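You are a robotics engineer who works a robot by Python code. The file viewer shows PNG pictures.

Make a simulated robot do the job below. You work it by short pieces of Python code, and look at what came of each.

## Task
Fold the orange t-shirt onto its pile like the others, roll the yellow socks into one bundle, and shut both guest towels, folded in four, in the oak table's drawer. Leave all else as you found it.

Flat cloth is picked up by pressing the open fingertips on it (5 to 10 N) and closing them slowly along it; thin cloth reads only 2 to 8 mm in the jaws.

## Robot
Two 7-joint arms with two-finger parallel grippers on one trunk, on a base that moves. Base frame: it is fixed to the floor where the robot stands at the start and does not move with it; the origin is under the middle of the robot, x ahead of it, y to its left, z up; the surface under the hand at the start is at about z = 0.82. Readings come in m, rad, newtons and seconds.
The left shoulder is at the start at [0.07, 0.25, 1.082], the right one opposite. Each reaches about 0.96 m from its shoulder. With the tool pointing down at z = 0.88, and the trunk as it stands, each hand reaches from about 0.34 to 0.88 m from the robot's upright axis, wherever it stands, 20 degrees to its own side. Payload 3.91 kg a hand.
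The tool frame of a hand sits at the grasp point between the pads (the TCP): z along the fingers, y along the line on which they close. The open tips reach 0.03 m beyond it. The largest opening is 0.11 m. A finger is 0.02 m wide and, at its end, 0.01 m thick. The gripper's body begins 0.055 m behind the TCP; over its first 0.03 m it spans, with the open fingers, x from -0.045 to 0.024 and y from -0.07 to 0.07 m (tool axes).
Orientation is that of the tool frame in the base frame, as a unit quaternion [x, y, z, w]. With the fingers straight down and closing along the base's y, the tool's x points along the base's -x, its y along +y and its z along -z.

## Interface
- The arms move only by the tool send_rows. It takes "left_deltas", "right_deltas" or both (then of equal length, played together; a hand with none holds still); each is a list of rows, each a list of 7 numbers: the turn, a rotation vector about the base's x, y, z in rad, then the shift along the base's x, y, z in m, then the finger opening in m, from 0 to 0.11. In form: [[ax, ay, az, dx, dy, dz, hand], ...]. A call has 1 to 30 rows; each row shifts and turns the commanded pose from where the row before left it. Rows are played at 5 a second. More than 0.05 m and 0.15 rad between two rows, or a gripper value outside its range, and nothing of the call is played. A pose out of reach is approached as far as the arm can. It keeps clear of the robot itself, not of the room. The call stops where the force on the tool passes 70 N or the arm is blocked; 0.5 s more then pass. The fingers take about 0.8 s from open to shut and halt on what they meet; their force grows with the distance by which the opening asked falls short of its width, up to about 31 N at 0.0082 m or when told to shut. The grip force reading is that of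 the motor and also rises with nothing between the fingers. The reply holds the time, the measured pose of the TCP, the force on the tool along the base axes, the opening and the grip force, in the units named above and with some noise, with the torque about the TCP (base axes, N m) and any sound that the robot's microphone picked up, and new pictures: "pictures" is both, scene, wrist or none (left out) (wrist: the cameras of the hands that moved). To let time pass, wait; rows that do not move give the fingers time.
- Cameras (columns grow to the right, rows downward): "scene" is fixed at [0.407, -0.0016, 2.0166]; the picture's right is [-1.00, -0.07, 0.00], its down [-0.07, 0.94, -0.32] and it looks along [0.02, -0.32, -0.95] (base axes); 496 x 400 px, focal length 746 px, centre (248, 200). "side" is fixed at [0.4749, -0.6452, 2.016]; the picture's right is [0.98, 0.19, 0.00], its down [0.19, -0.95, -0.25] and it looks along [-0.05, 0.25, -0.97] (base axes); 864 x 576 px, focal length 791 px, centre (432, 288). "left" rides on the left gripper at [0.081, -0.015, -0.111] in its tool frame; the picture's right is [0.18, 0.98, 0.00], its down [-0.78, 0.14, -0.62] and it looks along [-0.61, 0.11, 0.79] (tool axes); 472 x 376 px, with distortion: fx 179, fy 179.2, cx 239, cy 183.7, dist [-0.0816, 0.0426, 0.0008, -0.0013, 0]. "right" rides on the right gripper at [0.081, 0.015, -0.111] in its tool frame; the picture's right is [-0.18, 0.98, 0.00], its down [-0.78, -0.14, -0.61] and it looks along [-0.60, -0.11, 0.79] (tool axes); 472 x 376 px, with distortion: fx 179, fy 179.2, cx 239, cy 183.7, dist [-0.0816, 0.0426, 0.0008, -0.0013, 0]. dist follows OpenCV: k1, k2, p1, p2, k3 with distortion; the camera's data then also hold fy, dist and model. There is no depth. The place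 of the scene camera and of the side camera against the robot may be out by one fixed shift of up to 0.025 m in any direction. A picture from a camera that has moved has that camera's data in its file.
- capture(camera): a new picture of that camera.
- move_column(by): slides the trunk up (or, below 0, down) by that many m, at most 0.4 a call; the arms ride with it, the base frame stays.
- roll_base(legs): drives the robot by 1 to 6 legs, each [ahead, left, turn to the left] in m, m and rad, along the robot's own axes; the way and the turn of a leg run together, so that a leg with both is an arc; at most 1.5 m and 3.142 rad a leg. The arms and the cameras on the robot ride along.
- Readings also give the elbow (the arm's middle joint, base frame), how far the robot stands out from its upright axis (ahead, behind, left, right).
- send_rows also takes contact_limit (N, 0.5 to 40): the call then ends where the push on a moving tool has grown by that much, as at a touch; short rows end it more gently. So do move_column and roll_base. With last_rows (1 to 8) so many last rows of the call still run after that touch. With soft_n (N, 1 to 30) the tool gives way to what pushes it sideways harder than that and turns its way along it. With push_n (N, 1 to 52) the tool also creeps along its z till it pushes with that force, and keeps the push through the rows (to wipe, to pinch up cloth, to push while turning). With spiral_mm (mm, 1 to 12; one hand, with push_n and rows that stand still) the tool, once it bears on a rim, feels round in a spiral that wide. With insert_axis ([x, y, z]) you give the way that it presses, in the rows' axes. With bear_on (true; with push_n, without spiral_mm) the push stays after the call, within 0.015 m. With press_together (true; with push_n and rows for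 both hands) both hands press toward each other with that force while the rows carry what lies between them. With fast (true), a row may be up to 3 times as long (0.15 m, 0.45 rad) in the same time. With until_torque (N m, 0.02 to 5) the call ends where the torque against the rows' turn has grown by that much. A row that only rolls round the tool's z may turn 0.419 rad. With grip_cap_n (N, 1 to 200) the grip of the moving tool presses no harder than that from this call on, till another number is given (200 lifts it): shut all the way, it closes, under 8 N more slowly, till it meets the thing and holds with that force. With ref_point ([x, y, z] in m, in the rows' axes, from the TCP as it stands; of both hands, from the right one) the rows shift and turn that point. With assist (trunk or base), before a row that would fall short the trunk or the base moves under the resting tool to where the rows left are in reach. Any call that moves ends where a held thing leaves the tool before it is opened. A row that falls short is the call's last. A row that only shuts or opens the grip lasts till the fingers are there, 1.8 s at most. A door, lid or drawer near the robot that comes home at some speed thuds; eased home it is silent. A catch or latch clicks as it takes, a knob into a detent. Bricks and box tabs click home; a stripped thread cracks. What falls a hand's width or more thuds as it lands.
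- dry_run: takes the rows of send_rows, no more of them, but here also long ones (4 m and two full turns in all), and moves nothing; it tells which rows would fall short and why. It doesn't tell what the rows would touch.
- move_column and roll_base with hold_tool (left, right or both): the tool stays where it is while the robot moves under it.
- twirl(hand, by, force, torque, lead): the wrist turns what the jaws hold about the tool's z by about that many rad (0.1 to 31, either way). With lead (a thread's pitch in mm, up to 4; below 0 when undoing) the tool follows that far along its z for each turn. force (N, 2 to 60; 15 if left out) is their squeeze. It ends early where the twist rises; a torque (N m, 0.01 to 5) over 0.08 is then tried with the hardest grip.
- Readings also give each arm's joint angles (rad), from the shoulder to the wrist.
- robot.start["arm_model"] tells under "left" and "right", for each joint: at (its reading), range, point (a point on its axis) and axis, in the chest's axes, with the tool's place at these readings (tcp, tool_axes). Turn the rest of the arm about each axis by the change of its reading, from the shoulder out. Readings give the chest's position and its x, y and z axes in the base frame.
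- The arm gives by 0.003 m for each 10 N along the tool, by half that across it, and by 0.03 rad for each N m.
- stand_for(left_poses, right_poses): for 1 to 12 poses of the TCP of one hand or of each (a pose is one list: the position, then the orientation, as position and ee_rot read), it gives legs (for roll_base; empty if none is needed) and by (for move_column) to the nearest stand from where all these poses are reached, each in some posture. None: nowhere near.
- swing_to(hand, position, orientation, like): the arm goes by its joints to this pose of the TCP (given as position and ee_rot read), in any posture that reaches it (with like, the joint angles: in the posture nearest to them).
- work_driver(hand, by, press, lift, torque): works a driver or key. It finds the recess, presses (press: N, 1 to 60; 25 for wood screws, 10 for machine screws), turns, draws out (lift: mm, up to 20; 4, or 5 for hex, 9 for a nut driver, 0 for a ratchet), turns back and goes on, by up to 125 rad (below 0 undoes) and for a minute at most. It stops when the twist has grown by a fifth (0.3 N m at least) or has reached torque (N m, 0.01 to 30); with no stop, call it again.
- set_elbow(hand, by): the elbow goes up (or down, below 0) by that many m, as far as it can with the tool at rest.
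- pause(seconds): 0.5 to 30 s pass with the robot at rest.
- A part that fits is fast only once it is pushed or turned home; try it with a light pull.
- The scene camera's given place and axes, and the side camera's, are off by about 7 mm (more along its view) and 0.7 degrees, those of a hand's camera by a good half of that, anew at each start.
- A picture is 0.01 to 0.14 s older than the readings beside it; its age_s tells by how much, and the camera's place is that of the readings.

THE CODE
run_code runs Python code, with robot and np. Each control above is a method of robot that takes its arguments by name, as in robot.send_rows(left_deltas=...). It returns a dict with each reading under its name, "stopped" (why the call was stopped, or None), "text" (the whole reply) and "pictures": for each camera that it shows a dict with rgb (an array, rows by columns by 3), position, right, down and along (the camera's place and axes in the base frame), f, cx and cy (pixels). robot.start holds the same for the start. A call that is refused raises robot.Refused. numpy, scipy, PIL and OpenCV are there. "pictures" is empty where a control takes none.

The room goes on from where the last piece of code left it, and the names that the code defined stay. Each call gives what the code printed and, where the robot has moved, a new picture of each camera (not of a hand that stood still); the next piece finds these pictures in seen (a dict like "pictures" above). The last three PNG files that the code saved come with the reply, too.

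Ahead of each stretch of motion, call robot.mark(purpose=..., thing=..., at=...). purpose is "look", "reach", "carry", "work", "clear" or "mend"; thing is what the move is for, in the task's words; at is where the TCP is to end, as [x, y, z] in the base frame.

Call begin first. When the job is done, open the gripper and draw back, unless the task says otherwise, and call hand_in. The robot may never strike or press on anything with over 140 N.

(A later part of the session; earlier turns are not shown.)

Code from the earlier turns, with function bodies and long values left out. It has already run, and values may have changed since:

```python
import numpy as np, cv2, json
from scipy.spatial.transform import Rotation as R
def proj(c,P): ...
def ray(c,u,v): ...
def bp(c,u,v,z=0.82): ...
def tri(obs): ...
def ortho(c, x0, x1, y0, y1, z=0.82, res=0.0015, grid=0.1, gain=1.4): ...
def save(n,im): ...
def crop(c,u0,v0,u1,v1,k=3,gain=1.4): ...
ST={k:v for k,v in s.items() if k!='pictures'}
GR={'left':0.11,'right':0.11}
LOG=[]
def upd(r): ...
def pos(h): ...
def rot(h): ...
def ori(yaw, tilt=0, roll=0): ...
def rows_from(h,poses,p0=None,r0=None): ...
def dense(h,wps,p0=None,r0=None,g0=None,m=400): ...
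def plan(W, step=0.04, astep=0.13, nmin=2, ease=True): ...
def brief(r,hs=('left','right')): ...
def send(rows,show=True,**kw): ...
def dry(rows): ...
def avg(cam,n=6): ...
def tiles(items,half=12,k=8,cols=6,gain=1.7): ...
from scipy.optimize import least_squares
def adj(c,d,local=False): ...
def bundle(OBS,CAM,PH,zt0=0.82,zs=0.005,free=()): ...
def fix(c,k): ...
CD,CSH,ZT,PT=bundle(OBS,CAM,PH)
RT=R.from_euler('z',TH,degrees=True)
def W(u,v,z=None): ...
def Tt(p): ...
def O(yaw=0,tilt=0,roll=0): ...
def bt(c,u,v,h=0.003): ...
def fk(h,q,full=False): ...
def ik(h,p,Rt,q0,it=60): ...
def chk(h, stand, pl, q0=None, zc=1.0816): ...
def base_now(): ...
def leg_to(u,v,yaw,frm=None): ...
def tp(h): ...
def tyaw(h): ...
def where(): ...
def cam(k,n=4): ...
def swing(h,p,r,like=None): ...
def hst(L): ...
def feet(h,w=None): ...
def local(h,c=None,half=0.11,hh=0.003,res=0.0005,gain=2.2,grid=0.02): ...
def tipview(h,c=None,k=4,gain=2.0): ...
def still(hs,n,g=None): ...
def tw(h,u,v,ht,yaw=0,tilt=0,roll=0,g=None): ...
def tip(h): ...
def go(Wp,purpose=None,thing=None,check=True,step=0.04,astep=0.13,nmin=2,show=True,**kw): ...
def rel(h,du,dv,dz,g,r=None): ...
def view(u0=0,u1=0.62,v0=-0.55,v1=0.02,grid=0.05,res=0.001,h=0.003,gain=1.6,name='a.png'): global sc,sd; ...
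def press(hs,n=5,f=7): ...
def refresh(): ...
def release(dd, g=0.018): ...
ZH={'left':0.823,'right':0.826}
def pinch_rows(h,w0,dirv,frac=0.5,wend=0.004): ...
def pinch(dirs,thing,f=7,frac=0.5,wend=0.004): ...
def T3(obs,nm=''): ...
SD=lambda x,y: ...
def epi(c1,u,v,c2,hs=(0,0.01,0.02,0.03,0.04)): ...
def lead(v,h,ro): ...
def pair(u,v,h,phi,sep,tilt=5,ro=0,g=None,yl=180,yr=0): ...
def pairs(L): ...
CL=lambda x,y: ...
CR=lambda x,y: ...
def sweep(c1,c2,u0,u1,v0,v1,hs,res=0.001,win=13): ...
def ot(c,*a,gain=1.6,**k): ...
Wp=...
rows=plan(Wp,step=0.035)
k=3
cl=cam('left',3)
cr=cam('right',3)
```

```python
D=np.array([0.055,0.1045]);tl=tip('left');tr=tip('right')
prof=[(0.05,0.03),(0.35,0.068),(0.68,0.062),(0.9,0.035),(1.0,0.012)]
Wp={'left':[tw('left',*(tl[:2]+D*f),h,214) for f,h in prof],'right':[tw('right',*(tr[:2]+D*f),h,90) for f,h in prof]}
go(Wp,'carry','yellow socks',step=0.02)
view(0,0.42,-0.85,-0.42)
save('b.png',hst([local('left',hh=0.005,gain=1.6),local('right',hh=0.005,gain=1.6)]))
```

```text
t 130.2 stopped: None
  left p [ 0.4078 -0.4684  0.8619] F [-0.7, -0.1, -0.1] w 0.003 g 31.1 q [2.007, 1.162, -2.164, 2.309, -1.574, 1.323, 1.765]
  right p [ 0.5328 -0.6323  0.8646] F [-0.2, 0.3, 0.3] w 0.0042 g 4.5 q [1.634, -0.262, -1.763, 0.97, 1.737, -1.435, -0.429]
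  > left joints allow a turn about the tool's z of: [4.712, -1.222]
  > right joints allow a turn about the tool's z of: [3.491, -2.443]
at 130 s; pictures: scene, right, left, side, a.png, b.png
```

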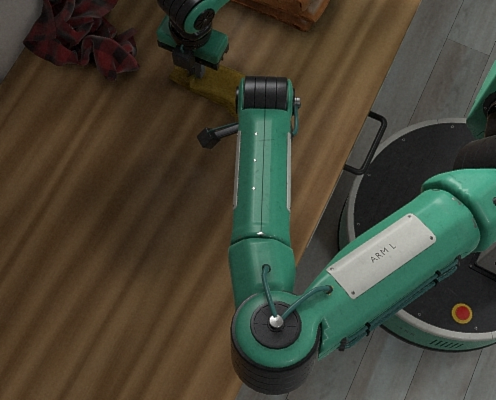

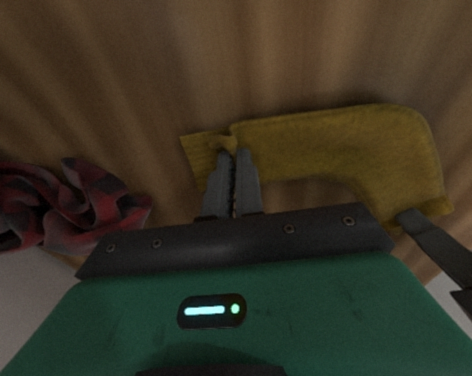

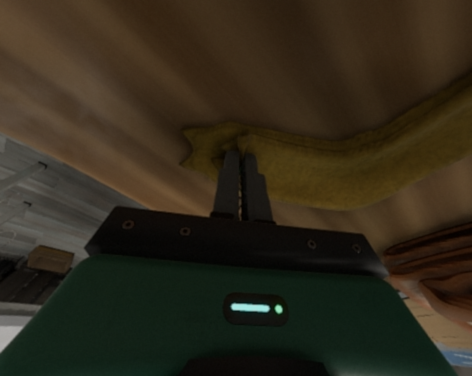

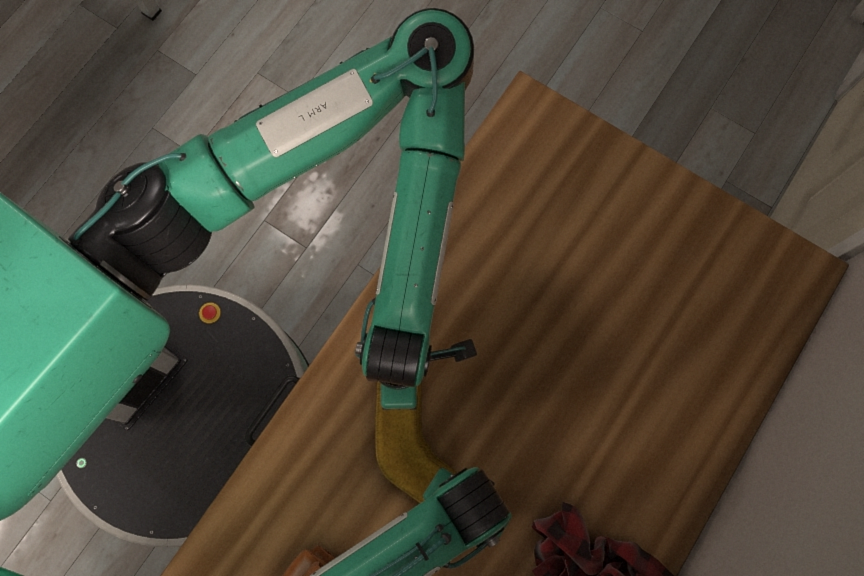

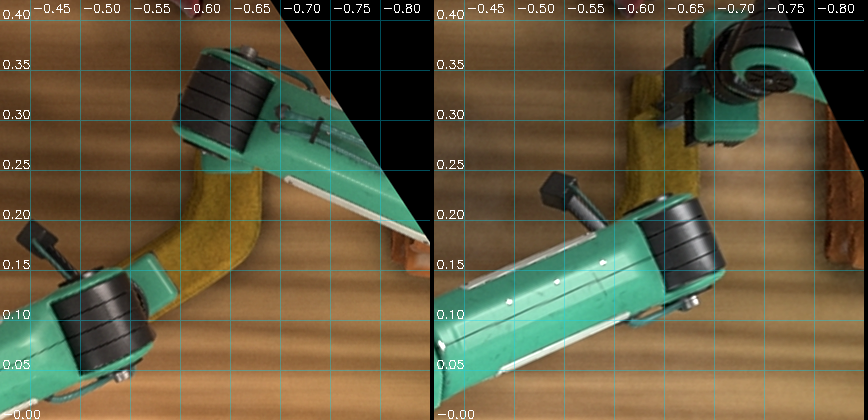

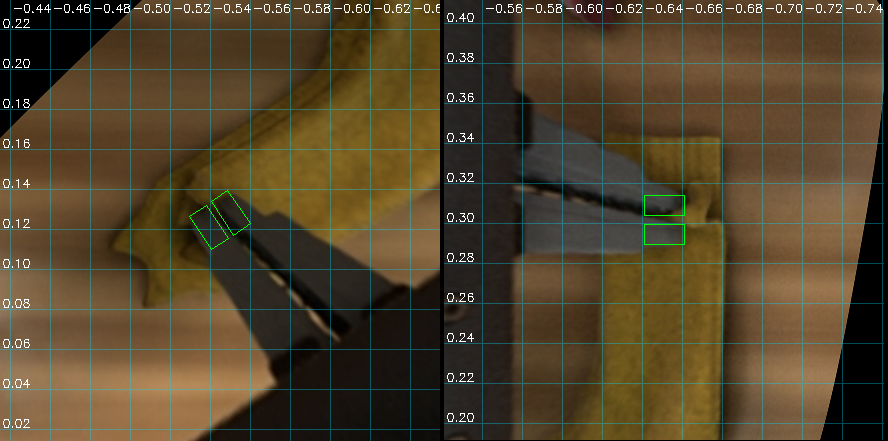

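```python
import time
def chestT():
    A=np.array(ST['chest axes']).T;return np.array(ST['chest position']),A
def fkT(h,q):
    c,A=chestT();p,B,pts,axs=fk(h,q,True)
    M=RT.inv().as_matrix()@A
    return Tt(c+A@p),M@B,np.array([Tt(c+A@x) for x in pts])
print(fkT('left',ST['left_joint angles'])[0],tp('left'))
for tgt,pitch in [((0.17,-0.68,0.975),12),((0.19,-0.66,0.975),12),((0.17,-0.68,0.975),20)]:
    def f(x):
        p,B,_=fkT('left',np.r_[x,0,0,0]);return np.r_[p-tgt,B[2,2]+np.sin(np.radians(pitch))]
    o=least_squares(f,[1.7,1.1,-1.8,2.0]);q4=o.x
    p,B,pts=fkT('left',np.r_[q4,0,0,0])
    print(tgt,pitch,'q',q4.round(2),'res',o.fun.round(3),'z',B[:,2].round(2),'heading %.0f'%np.degrees(np.arctan2(B[1,2],B[0,2])),'elbow',pts[3].round(2))
    for j5,j7 in[(0,0),(-2.8,-2.95),(2.8,2.95)]:
        B=fkT('left',np.r_[q4,j5,0,j7])[1];print('   ',j5,j7,'x',B[:,0].round(2),'z',B[:,2].round(2))
```

```text
[ 0.12191867 -0.54305202  0.86323898] [ 0.12466377 -0.54484116  0.8619    ]
(0.17, -0.68, 0.975) 12 q [ 1.76  1.33 -2.02  2.37] res [ 0.  0.  0. -0.] z [ 0.42 -0.88 -0.21] heading -65 elbow [-0.08 -0.19  1.09]
    0 0 x [ 0.88  0.45 -0.15] z [ 0.42 -0.88 -0.21]
    -2.8 -2.95 x [ 0.64  0.45 -0.62] z [ 0.42 -0.88 -0.21]
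    2.8 2.95 x [0.87 0.33 0.36] z [ 0.42 -0.88 -0.21]
(0.19, -0.66, 0.975) 12 q [ 1.78  1.35 -2.03  2.34] res [0. 0. 0. 0.] z [ 0.47 -0.86 -0.21] heading -61 elbow [-0.09 -0.19  1.09]
    0 0 x [ 0.85  0.51 -0.14] z [ 0.47 -0.86 -0.21]
    -2.8 -2.95 x [ 0.62  0.49 -0.61] z [ 0.47 -0.86 -0.21]
    2.8 2.95 x [0.85 0.38 0.37] z [ 0.47 -0.86 -0.21]
(0.17, -0.68, 0.975) 20 q [ 2.26  1.2  -2.49  2.37] res [-0. -0.  0.  0.] z [ 0.39 -0.85 -0.34] heading -65 elbow [-0.07 -0.21  1.17]
    0 0 x [ 0.9   0.43 -0.03] z [ 0.39 -0.85 -0.34]
    -2.8 -2.95 x [ 0.69  0.52 -0.5 ] z [ 0.39 -0.85 -0.34]
    2.8 2.95 x [0.87 0.22 0.45] z [ 0.39 -0.85 -0.34]
at 130 s; pictures: none, as the robot has not moved
```

```python
robot.mark(purpose='clear',thing='yellow socks',at=W(0.10,-0.46,0.99).tolist())
r=send({'left':[[0,0,0,*map(float,RT.apply([-0.004,0.006,0.001])),0.018],[0,0,0,*map(float,RT.apply([-0.005,0.0075,0.001])),0.036],[0,0,0,0,0,0,0.036]],
        'right':[[0,0,0,*map(float,RT.apply([0.007,0,0.001])),0.018],[0,0,0,*map(float,RT.apply([0.008,0,0.001])),0.036],[0,0,0,0,0,0,0.036]]})
save('b.png',hst([local('left',hh=0.006,gain=1.8),local('right',hh=0.006,gain=1.8)]))
save('c.png',hst([tipview('left'),tipview('right')]))
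```

```text
t 131.2 stopped: None
  left p [ 0.4048 -0.453   0.8646] F [-0.3, 0.1, -0.3] w 0.0361 g 0.0 q [2.019, 1.22, -2.166, 2.332, -1.581, 1.347, 1.735]
  right p [ 0.5463 -0.638   0.8658] F [-0.7, 0.2, -0.1] w 0.0361 g 0.0 q [1.625, -0.284, -1.756, 0.894, 1.735, -1.449, -0.482]
  > left joints allow a turn about the tool's z of: [4.712, -1.222]
  > right joints allow a turn about the tool's z of: [3.491, -2.443]
at 131 s; pictures: scene, right, left, side, b.png, c.png
```

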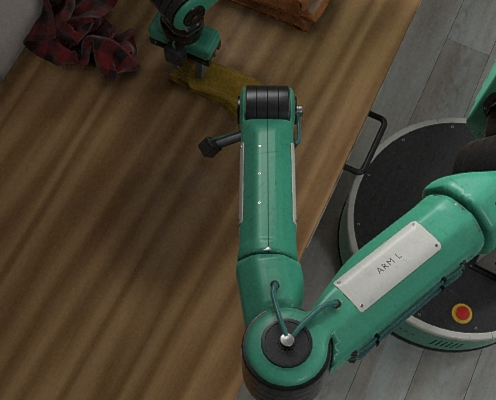

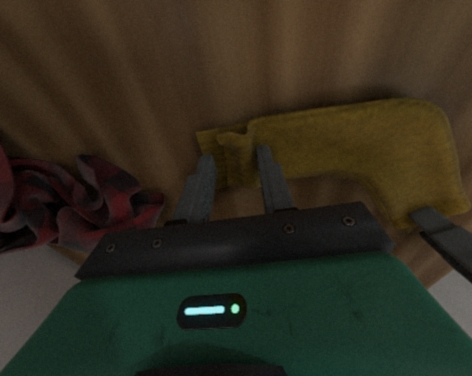

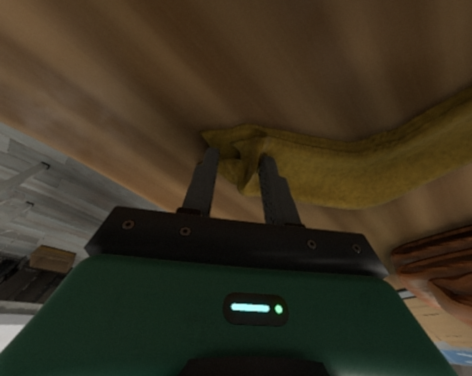

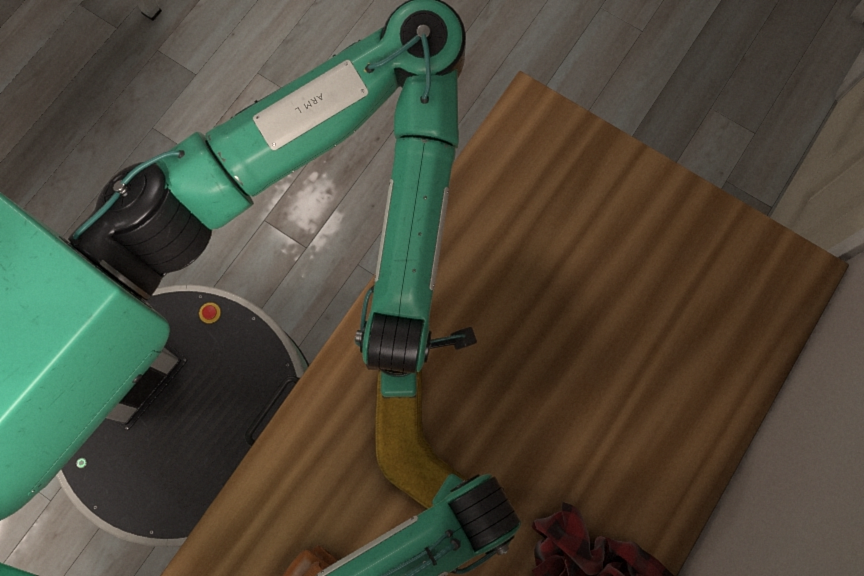

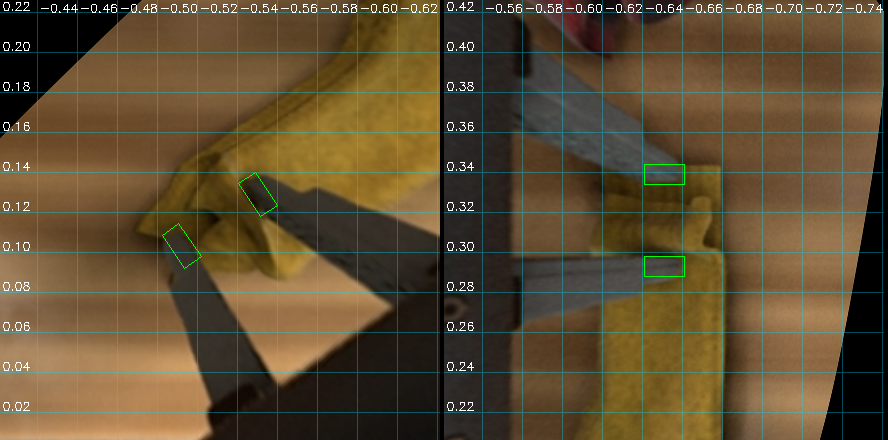

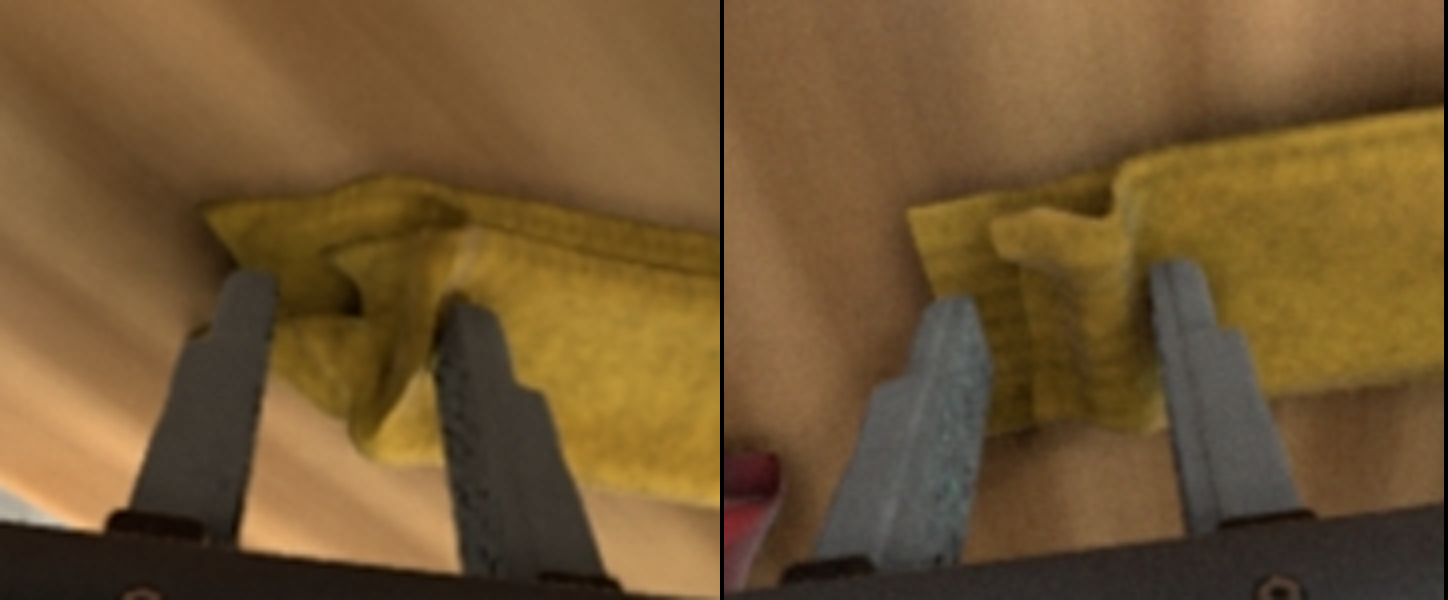

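```python
go({'left':[tw('left',0.112,-0.525,0.06,214,0,0,0.04),tw('left',0.10,-0.48,0.17,205,0,0,0.055)]},show=False)
pinch({'right':[-1,0]},'yellow socks',f=7,wend=0.008)
save('c.png',hst([tipview('right')]))
```

```text
press [('right', array([ 0.3161, -0.6508,  0.0024]), [1.0, 1.0, 8.0])] None
pinch None [('right', array([ 0.3027, -0.6505,  0.0024]), 0.0068, 9.8, [1.3, -1.1, 7.1])]
at 135 s; pictures: scene, right, left, side, c.png
```

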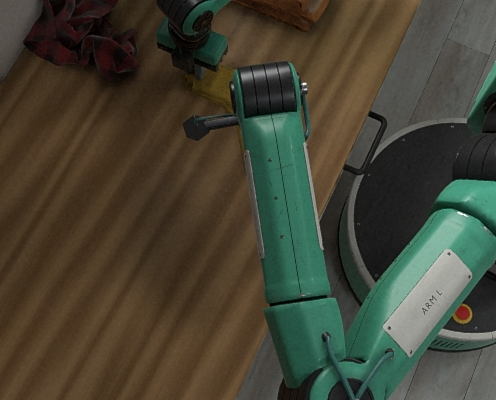

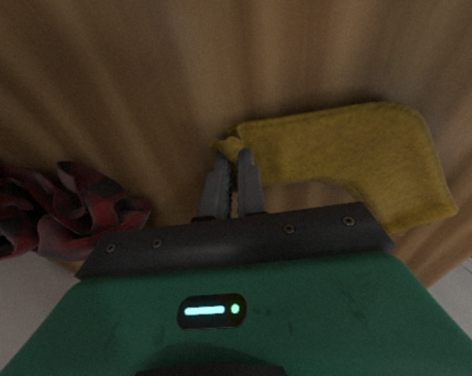

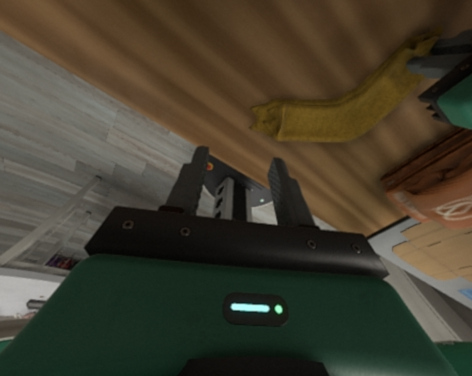

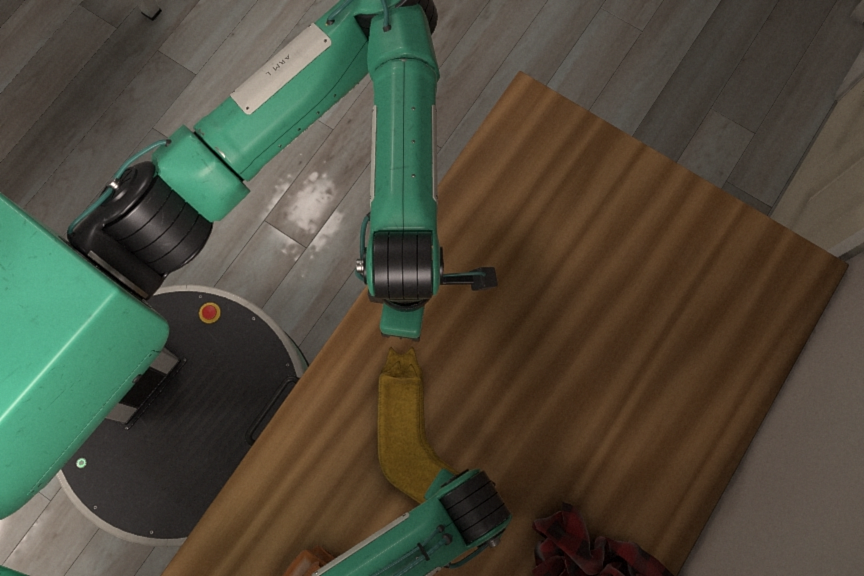

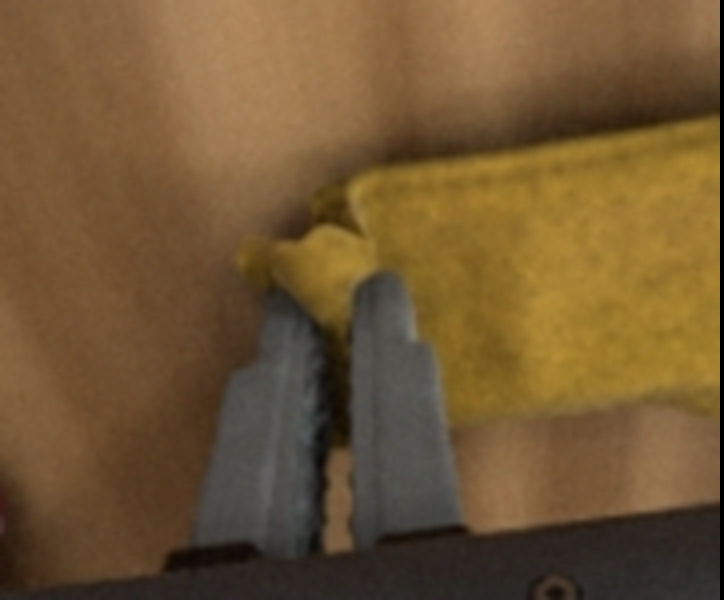

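```python
Wp={'right':[tw('right',0.285,-0.652,0.06,92),tw('right',0.245,-0.66,0.18,100,0),tw('right',0.222,-0.71,0.32,108,6),tw('right',0.215,-0.775,0.42,115,12)]}
rows=plan(Wp,step=0.035);rows['right'][0][6]=0.004
d=dry(rows)
if 'every row' in d['text']:
    robot.mark(purpose='carry',thing='yellow socks',at=Wp['right'][-1][0].tolist());send(rows);where()
```

```text
15 rows: every row is in reach
t 139.2 stopped: None
  right p [ 0.4062 -0.7224  1.2724] F [-0.5, 0.0, -0.3] w 0.0065 g 9.5 q [2.108, 0.087, -1.335, 1.147, 2.149, -1.876, -0.803]
  > right joints allow a turn about the tool's z of: [4.189, -2.269]
base [-0.313 -0.818 -4.291] chest z 1.0837
  left uvz [ 0.1001 -0.4796  1.0232] yaw -155 zaxis [ 0.01  0.   -1.  ] w 0.0536 elbow [-0.12 -0.19  1.14]
  right uvz [ 0.2172 -0.7814  1.2724] yaw 115 zaxis [-0.09  0.18 -0.98] w 0.0065 elbow [ 0.08 -1.11  1.29]
at 140 s; pictures: scene, right, side
```

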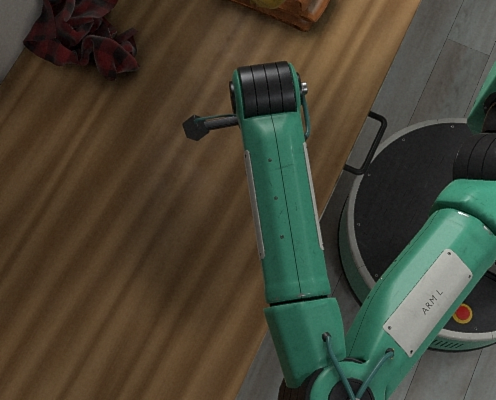

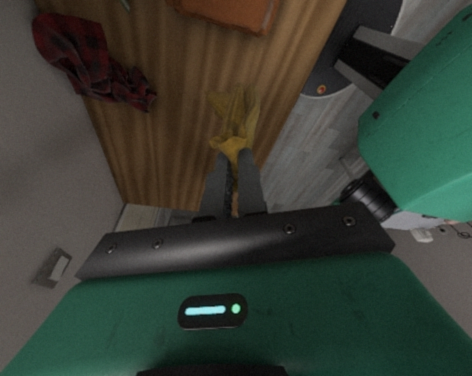

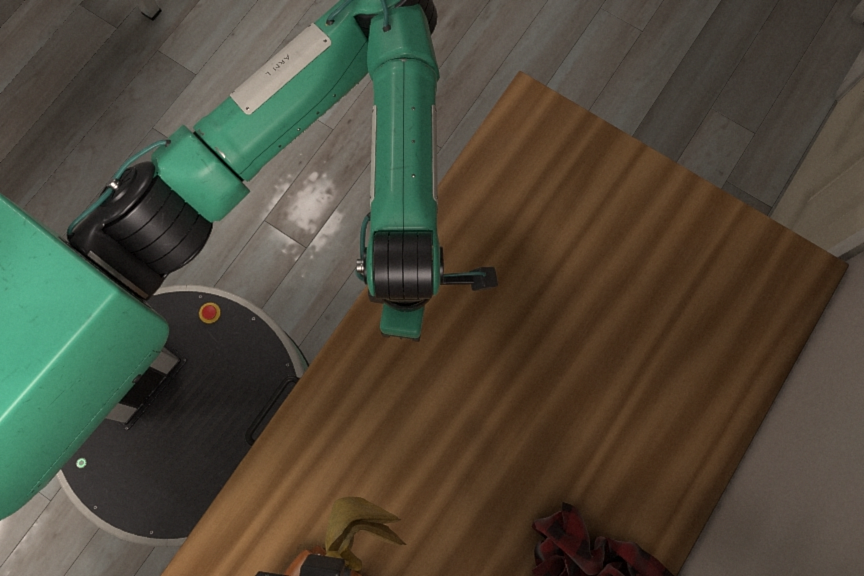

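```python
sd=cam('side',4);cr=cam('right',3);cl=cam('left',3);sc=cam('scene',2)
save('a.png',hst([crop(sd,290,470,430,576,k=6,gain=2.0),crop(cr,180,70,290,176,k=6,gain=2.0)]))
save('b.png',crop(cl,0,0,472,260,k=2.5,gain=1.8))
```

```text
at 142 s; pictures: a.png, b.png
```

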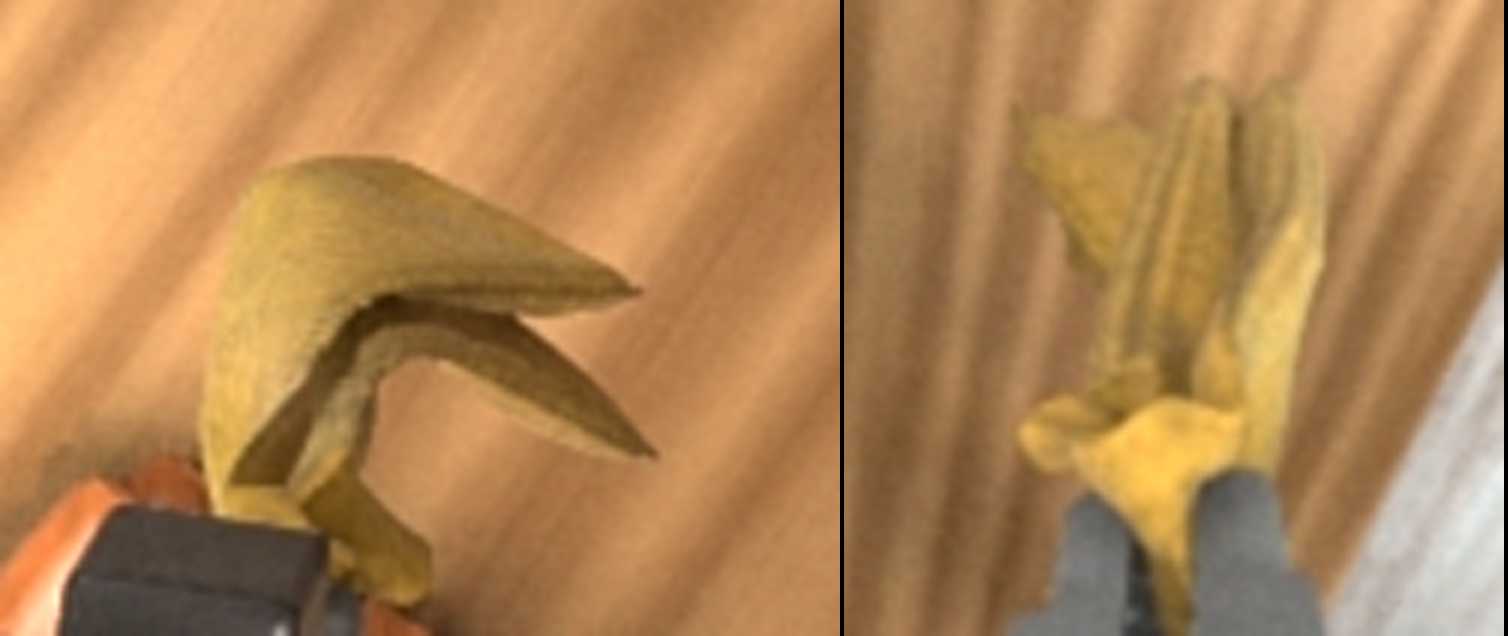

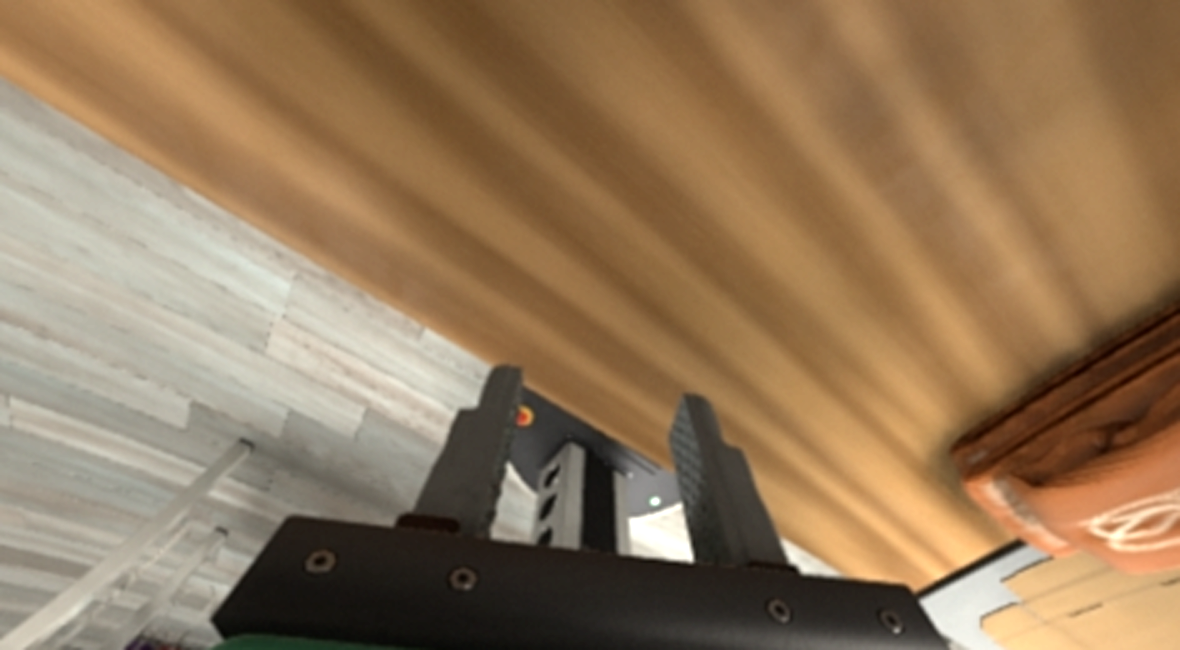

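```python
T3([(sd,399.2,545.8),(cr,208.5,87.5)],'toe tip')
T3([(sd,396.7,518.3),(cr,208.5,87.5)],'alt')
for uv in[(396.7,518.3),(399.2,545.8),(350,497)]:
    print([bt(sd,*uv,h).round(3)[:2] for h in(0.14,0.17,0.2,0.28)])
print(tip('right'))
Rr0=rot('right')
def aboutz(Rr,deg): return Rr*R.from_euler('z',deg,degrees=True)
def tipR(h,u,v,ht,Rr,g=None): return (W(u,v,ZH[h]+ht)-Rr.apply([0,0,0.03]),Rr,g)
Wp={'right':[tipR('right',0.235,-0.80,0.425,aboutz(Rr0,-95))]}
dry(plan(Wp,astep=0.12));
```

```text
toe tip [ 0.254 -0.736  0.183] [array([-2.8, -2.1]), array([-2.3, -0.6])]
alt [ 0.244 -0.714  0.129] [array([4.2, 3.4]), array([3.1, 1. ])]
[array([ 0.237, -0.713]), array([ 0.237, -0.712]), array([ 0.238, -0.711]), array([ 0.239, -0.708])]
[array([ 0.258, -0.739]), array([ 0.258, -0.737]), array([ 0.258, -0.735]), array([ 0.258, -0.73 ])]
[array([ 0.172, -0.724]), array([ 0.174, -0.723]), array([ 0.176, -0.721]), array([ 0.182, -0.718])]
[ 0.2145548  -0.77586626  0.41703161]
15 rows: every row is in reach
at 142 s; pictures: scene, side
```

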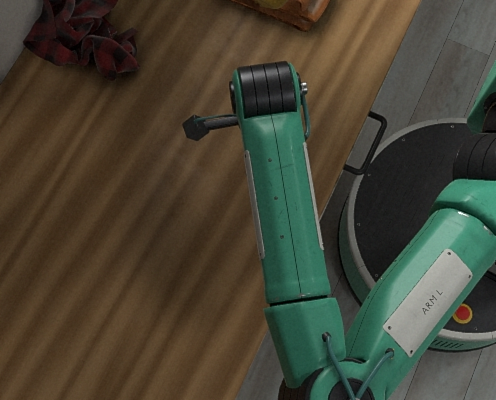

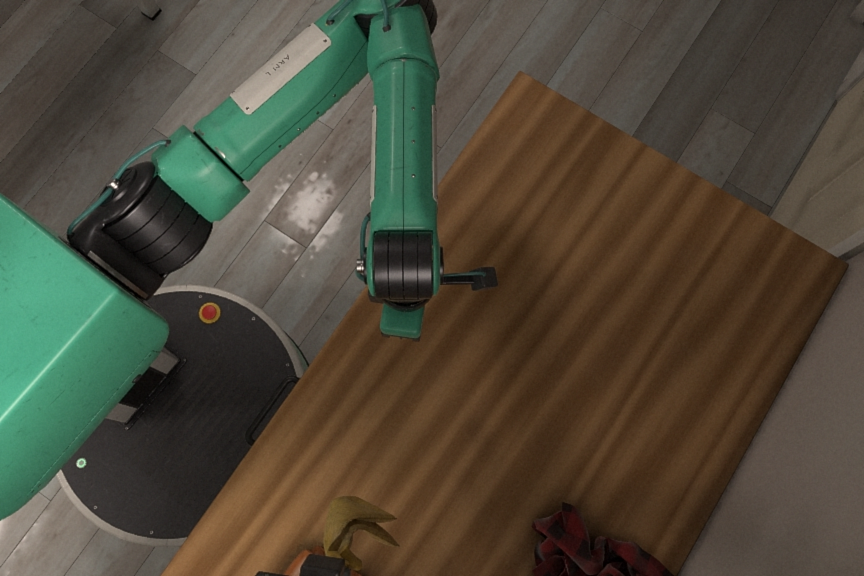

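```python
Wp={'right':[tipR('right',0.235,-0.80,0.43,aboutz(Rr0,-105))]}
go(Wp,'carry','yellow socks',astep=0.12)
tgt=(0.17,-0.68,0.975);pitch=14
def f(x):
    p,B,_=fkT('left',np.r_[x,0,0,0]);return np.r_[p-tgt,B[2,2]+np.sin(np.radians(pitch))]
q4=least_squares(f,[1.7,1.1,-1.8,2.0]).x
def g(x):
    B=fkT('left',np.r_[q4,x[0],0,x[0]])[1];return [B[2,1]]
j=least_squares(g,[-2.43]).x[0]
qW=np.r_[q4,j,0,j];pW,BW,_=fkT('left',qW);print(qW.round(3),pW.round(3),BW.round(2))
RW=RT*R.from_matrix(BW)
sd=cam('side',2);cr=cam('right',2)
save('a.png',hst([crop(sd,290,470,430,576,k=5,gain=2.0),crop(cr,150,70,330,176,k=5,gain=2.0)]))
```

```text
t 145.5 stopped: None
  right p [ 0.4159 -0.753   1.2853] F [-0.3, 0.1, -0.3] w 0.0061 g 8.1 q [2.101, 0.096, -1.316, 1.068, 2.122, -1.939, -2.704]
  > right joints allow a turn about the tool's z of: [6.109, -0.349]
[ 1.917  1.304 -2.169  2.371 -2.421  0.    -2.421] [ 0.17  -0.68   0.975] [[-0.1   0.9   0.41]
 [ 0.22  0.43 -0.88]
 [-0.97 -0.   -0.24]]
at 147 s; pictures: scene, right, side, a.png
```

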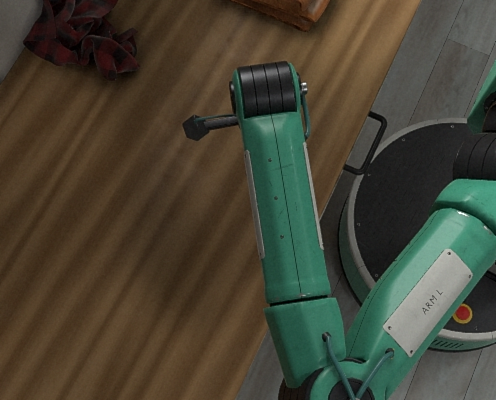

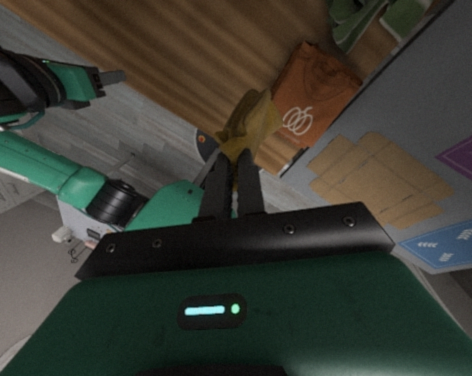

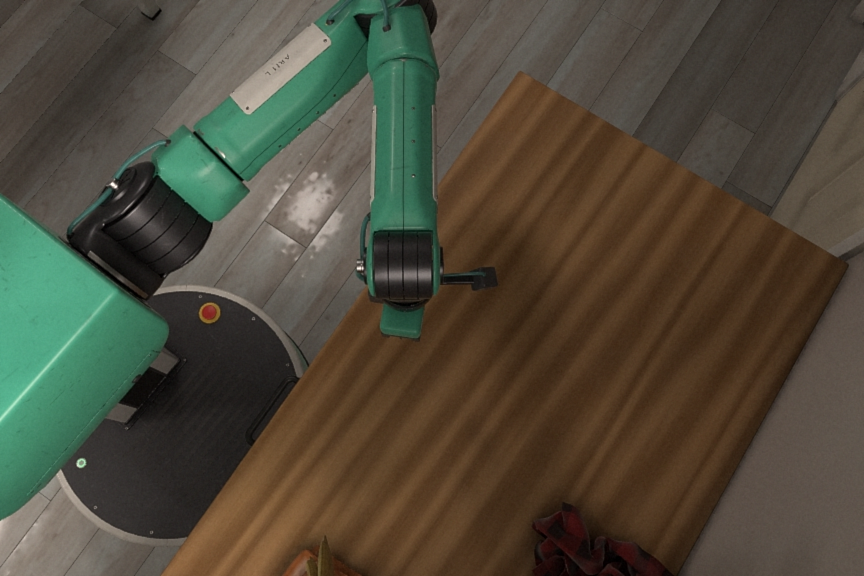

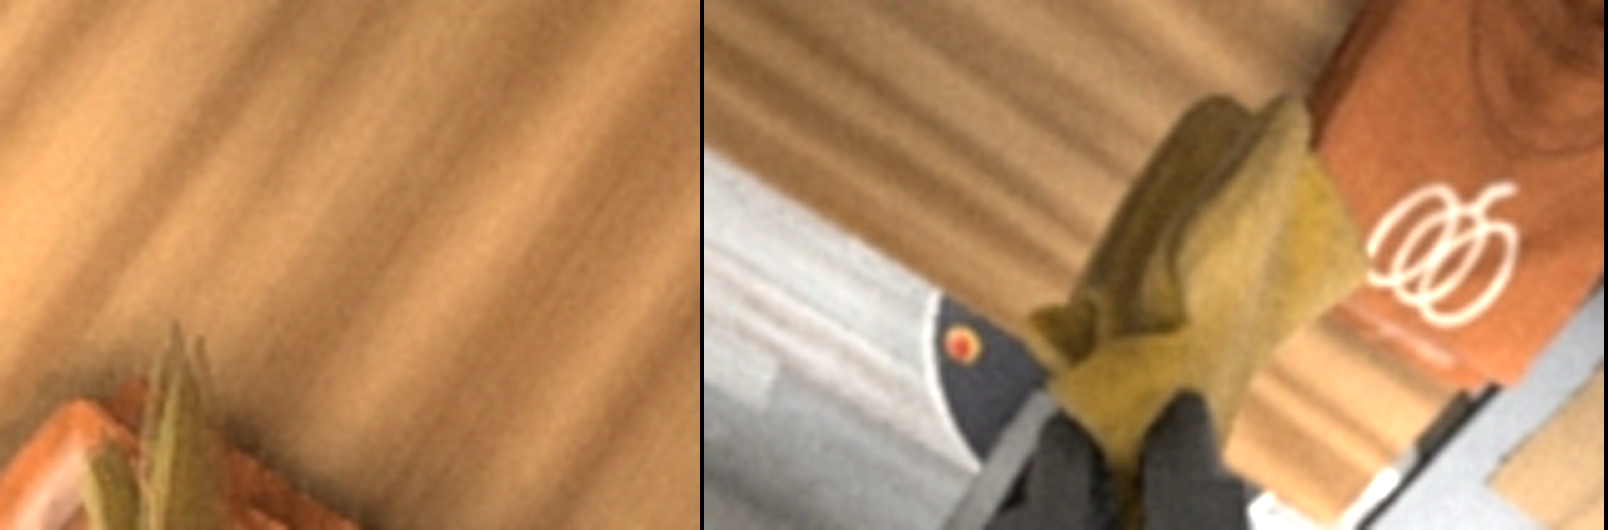

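```python
def hand_pts(h,w=0.055):
    cy=-0.015 if h=='left' else 0.015
    return np.array([[0,w/2+.01,.03],[0,-w/2-.01,.03],[.105,cy,-.1],[.105,cy,-.135]]+[[x,y,-.055] for x in(-.045,.024) for y in(-.07,.07)])
def swing_check(h,q1,n=12):
    q0=np.array(ST[h+'_joint angles'])
    for t in np.linspace(0,1,n):
        p,B,pts=fkT(h,q0+(q1-q0)*t);X=p+hand_pts(h)@B.T
        print('%.2f'%t,p.round(3),'min h %.3f'%(X[:,2].min()-ZT),'min v %.3f'%X[:,1].min(),'max u %.2f'%X[:,0].max(),'elbow',pts[3].round(2))
swing_check('left',qW,7)
robot.mark(purpose='reach',thing='yellow socks',at=W(*pW).tolist())
swing('left',W(*pW),RW,qW);where();print(LOG[-1][-700:])
cl=cam('left',2);sd=cam('side',2);cr=cam('right',2)
save('a.png',hst([crop(sd,270,440,430,576,k=4,gain=2.0),crop(cl,140,40,340,230,k=4,gain=1.5)]))
```

```text
0.00 [ 0.097 -0.478  1.024] min h 0.168 min v -0.560 max u 0.18 elbow [-0.12 -0.19  1.14]
0.17 [ 0.146 -0.506  0.998] min h 0.141 min v -0.573 max u 0.23 elbow [-0.11 -0.19  1.14]
0.33 [ 0.188 -0.535  0.982] min h 0.123 min v -0.585 max u 0.23 elbow [-0.11 -0.19  1.13]
0.50 [ 0.214 -0.569  0.975] min h 0.105 min v -0.629 max u 0.26 elbow [-0.1  -0.19  1.13]
0.67 [ 0.222 -0.607  0.974] min h 0.101 min v -0.643 max u 0.25 elbow [-0.09 -0.19  1.13]
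0.83 [ 0.207 -0.646  0.975] min h 0.114 min v -0.693 max u 0.24 elbow [-0.09 -0.2   1.12]
1.00 [ 0.17  -0.68   0.975] min h 0.072 min v -0.722 max u 0.22 elbow [-0.08 -0.2   1.11]
t 151.5 stopped: None
  left p [ 0.3997 -0.6102  0.9753] F [0.4, 0.2, 0.1] w 0.0536 g 0.1 q [1.936, 1.318, -2.185, 2.381, -2.491, -0.003, -2.354]
base [-0.313 -0.818 -4.291] chest z 1.0837
  left uvz [ 0.1696 -0.6796  0.9753] yaw -65 zaxis [ 0.42 -0.88 -0.24] w 0.0536 elbow [-0.09 -0.2   1.11]
  right uvz [ 0.2374 -0.8061  1.2855] yaw -140 zaxis [-0.1   0.19 -0.98] w 0.0061 elbow [ 0.08 -1.12  1.29]
force: 0.1
left_joint angles: [1.936, 1.318, -2.185, 2.381, -2.491, -0.003, -2.354]
left_elbow: [0.341, -0.069, 1.1141]
right_position: [0.4158, -0.7528, 1.2855]
right_ee_rot: [0.982, 0.158, 0.006, -0.105]
right_contact_force: [-0.5, -0.1, -0.5]
right_moment: [0.05, -0.06, -0.04]
right_width: 0.0061
right_grasp_force: 7.9
right_joint angles: [2.103, 0.094, -1.316, 1.066, 2.122, -1.941, -2.702]
right_elbow: [0.1521, -0.981, 1.2911]
trunk travel left (down, up): [-0.519, 0.421]
robot x, y, heading: [-0.0994, -0.5601, -0.454]
stands out: [0.66, 0.29, 0.71, 0.35]
chest position: [-0.0962, -0.5589, 1.0837]
chest axes: [[0.8989, -0.4381, -0.0034], [0.4381, 0.8989, -0.0015], [0.0038, -0.0001, 1.0]]
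at 151 s; pictures: scene, left, side, a.png
```

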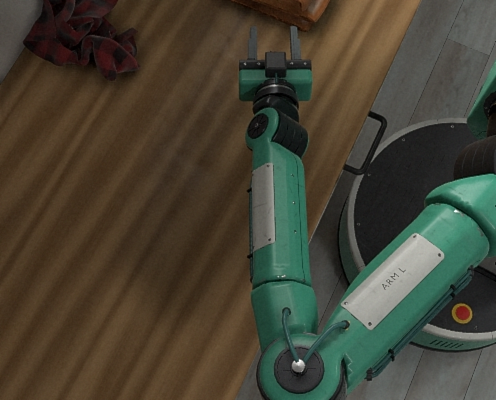

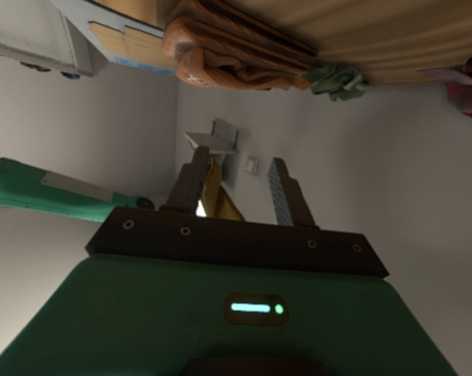

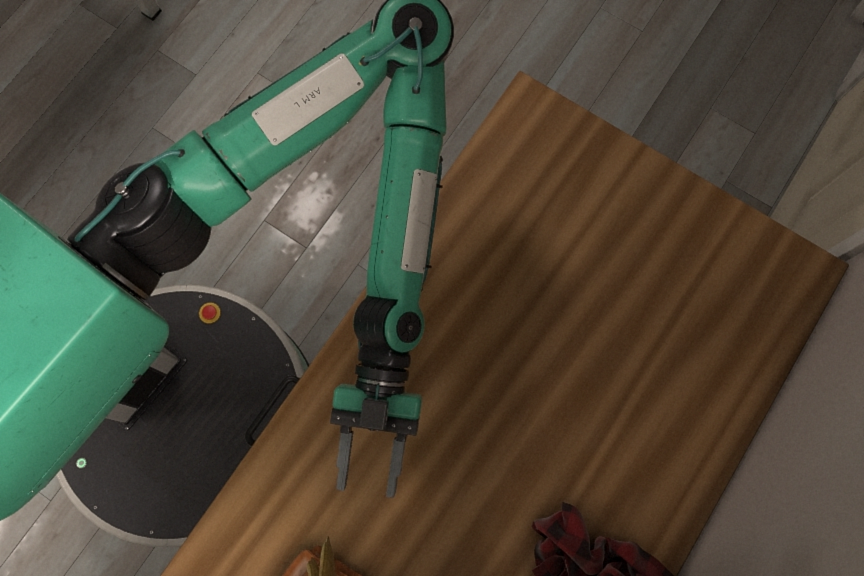

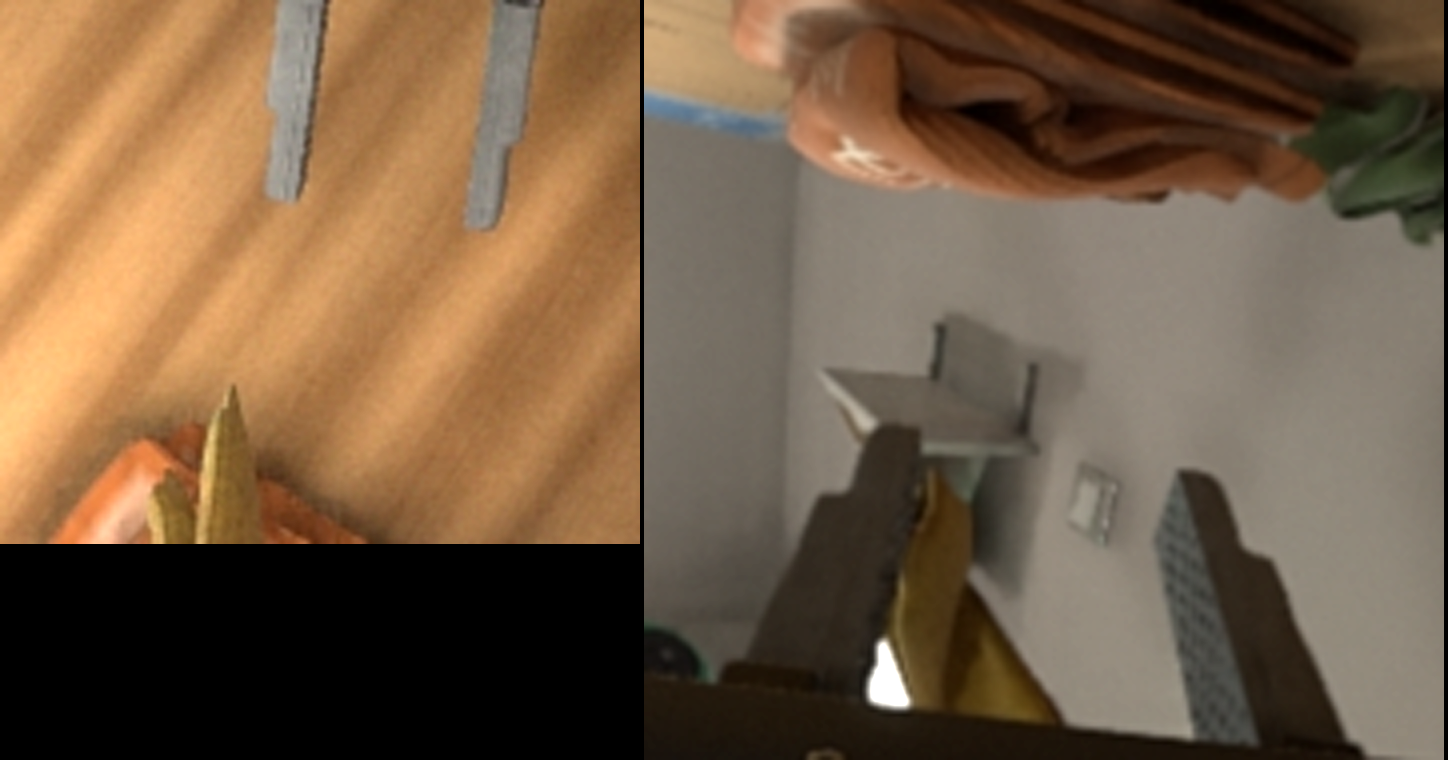

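```python
zax=rot('left').apply([0,0,1])
for n in (24,26):
    dry({'left':[[*map(float,-0.40*zax),0,0,0,GR['left']]]*n})
def inL(t,h='left'): return rot(h).inv().apply(W(t[0],t[1],t[2]+ZT)-pos(h))
cl=cam('left',2);sd=cam('side',2);cr=cam('right',2)
im=crop(cl,180,130,270,230,k=8,gain=2.5)
for h in(0.13,0.15,0.17,0.19,0.21):
    q=proj(cl,bp(sd,328,536.3,ZT+h))[0];cv2.circle(im,tuple(np.int32((q-[180,130]+.5)*8)),3,(0,255,255),-1);print(h,q.round(1),inL([*bt(sd,328,536.3,h)[:2],h]).round(3))
save('a.png',hst([crop(sd,290,510,380,576,k=8,gain=2.0),im]))
save('b.png',crop(cr,120,60,330,190,k=6,gain=2.2))
```

```text
24 rows: every row is in reach
26 rows: every row is in reach
0.13 [206.4 129.4] [-0.003 -0.038  0.096]
0.15 [206.4 146.2] [-0.022 -0.036  0.09 ]
0.17 [206.4 162.1] [-0.042 -0.034  0.084]
0.19 [206.4 177.1] [-0.061 -0.032  0.078]
0.21 [206.4 191.3] [-0.08  -0.029  0.072]
at 151 s; pictures: scene, side, a.png, b.png
```

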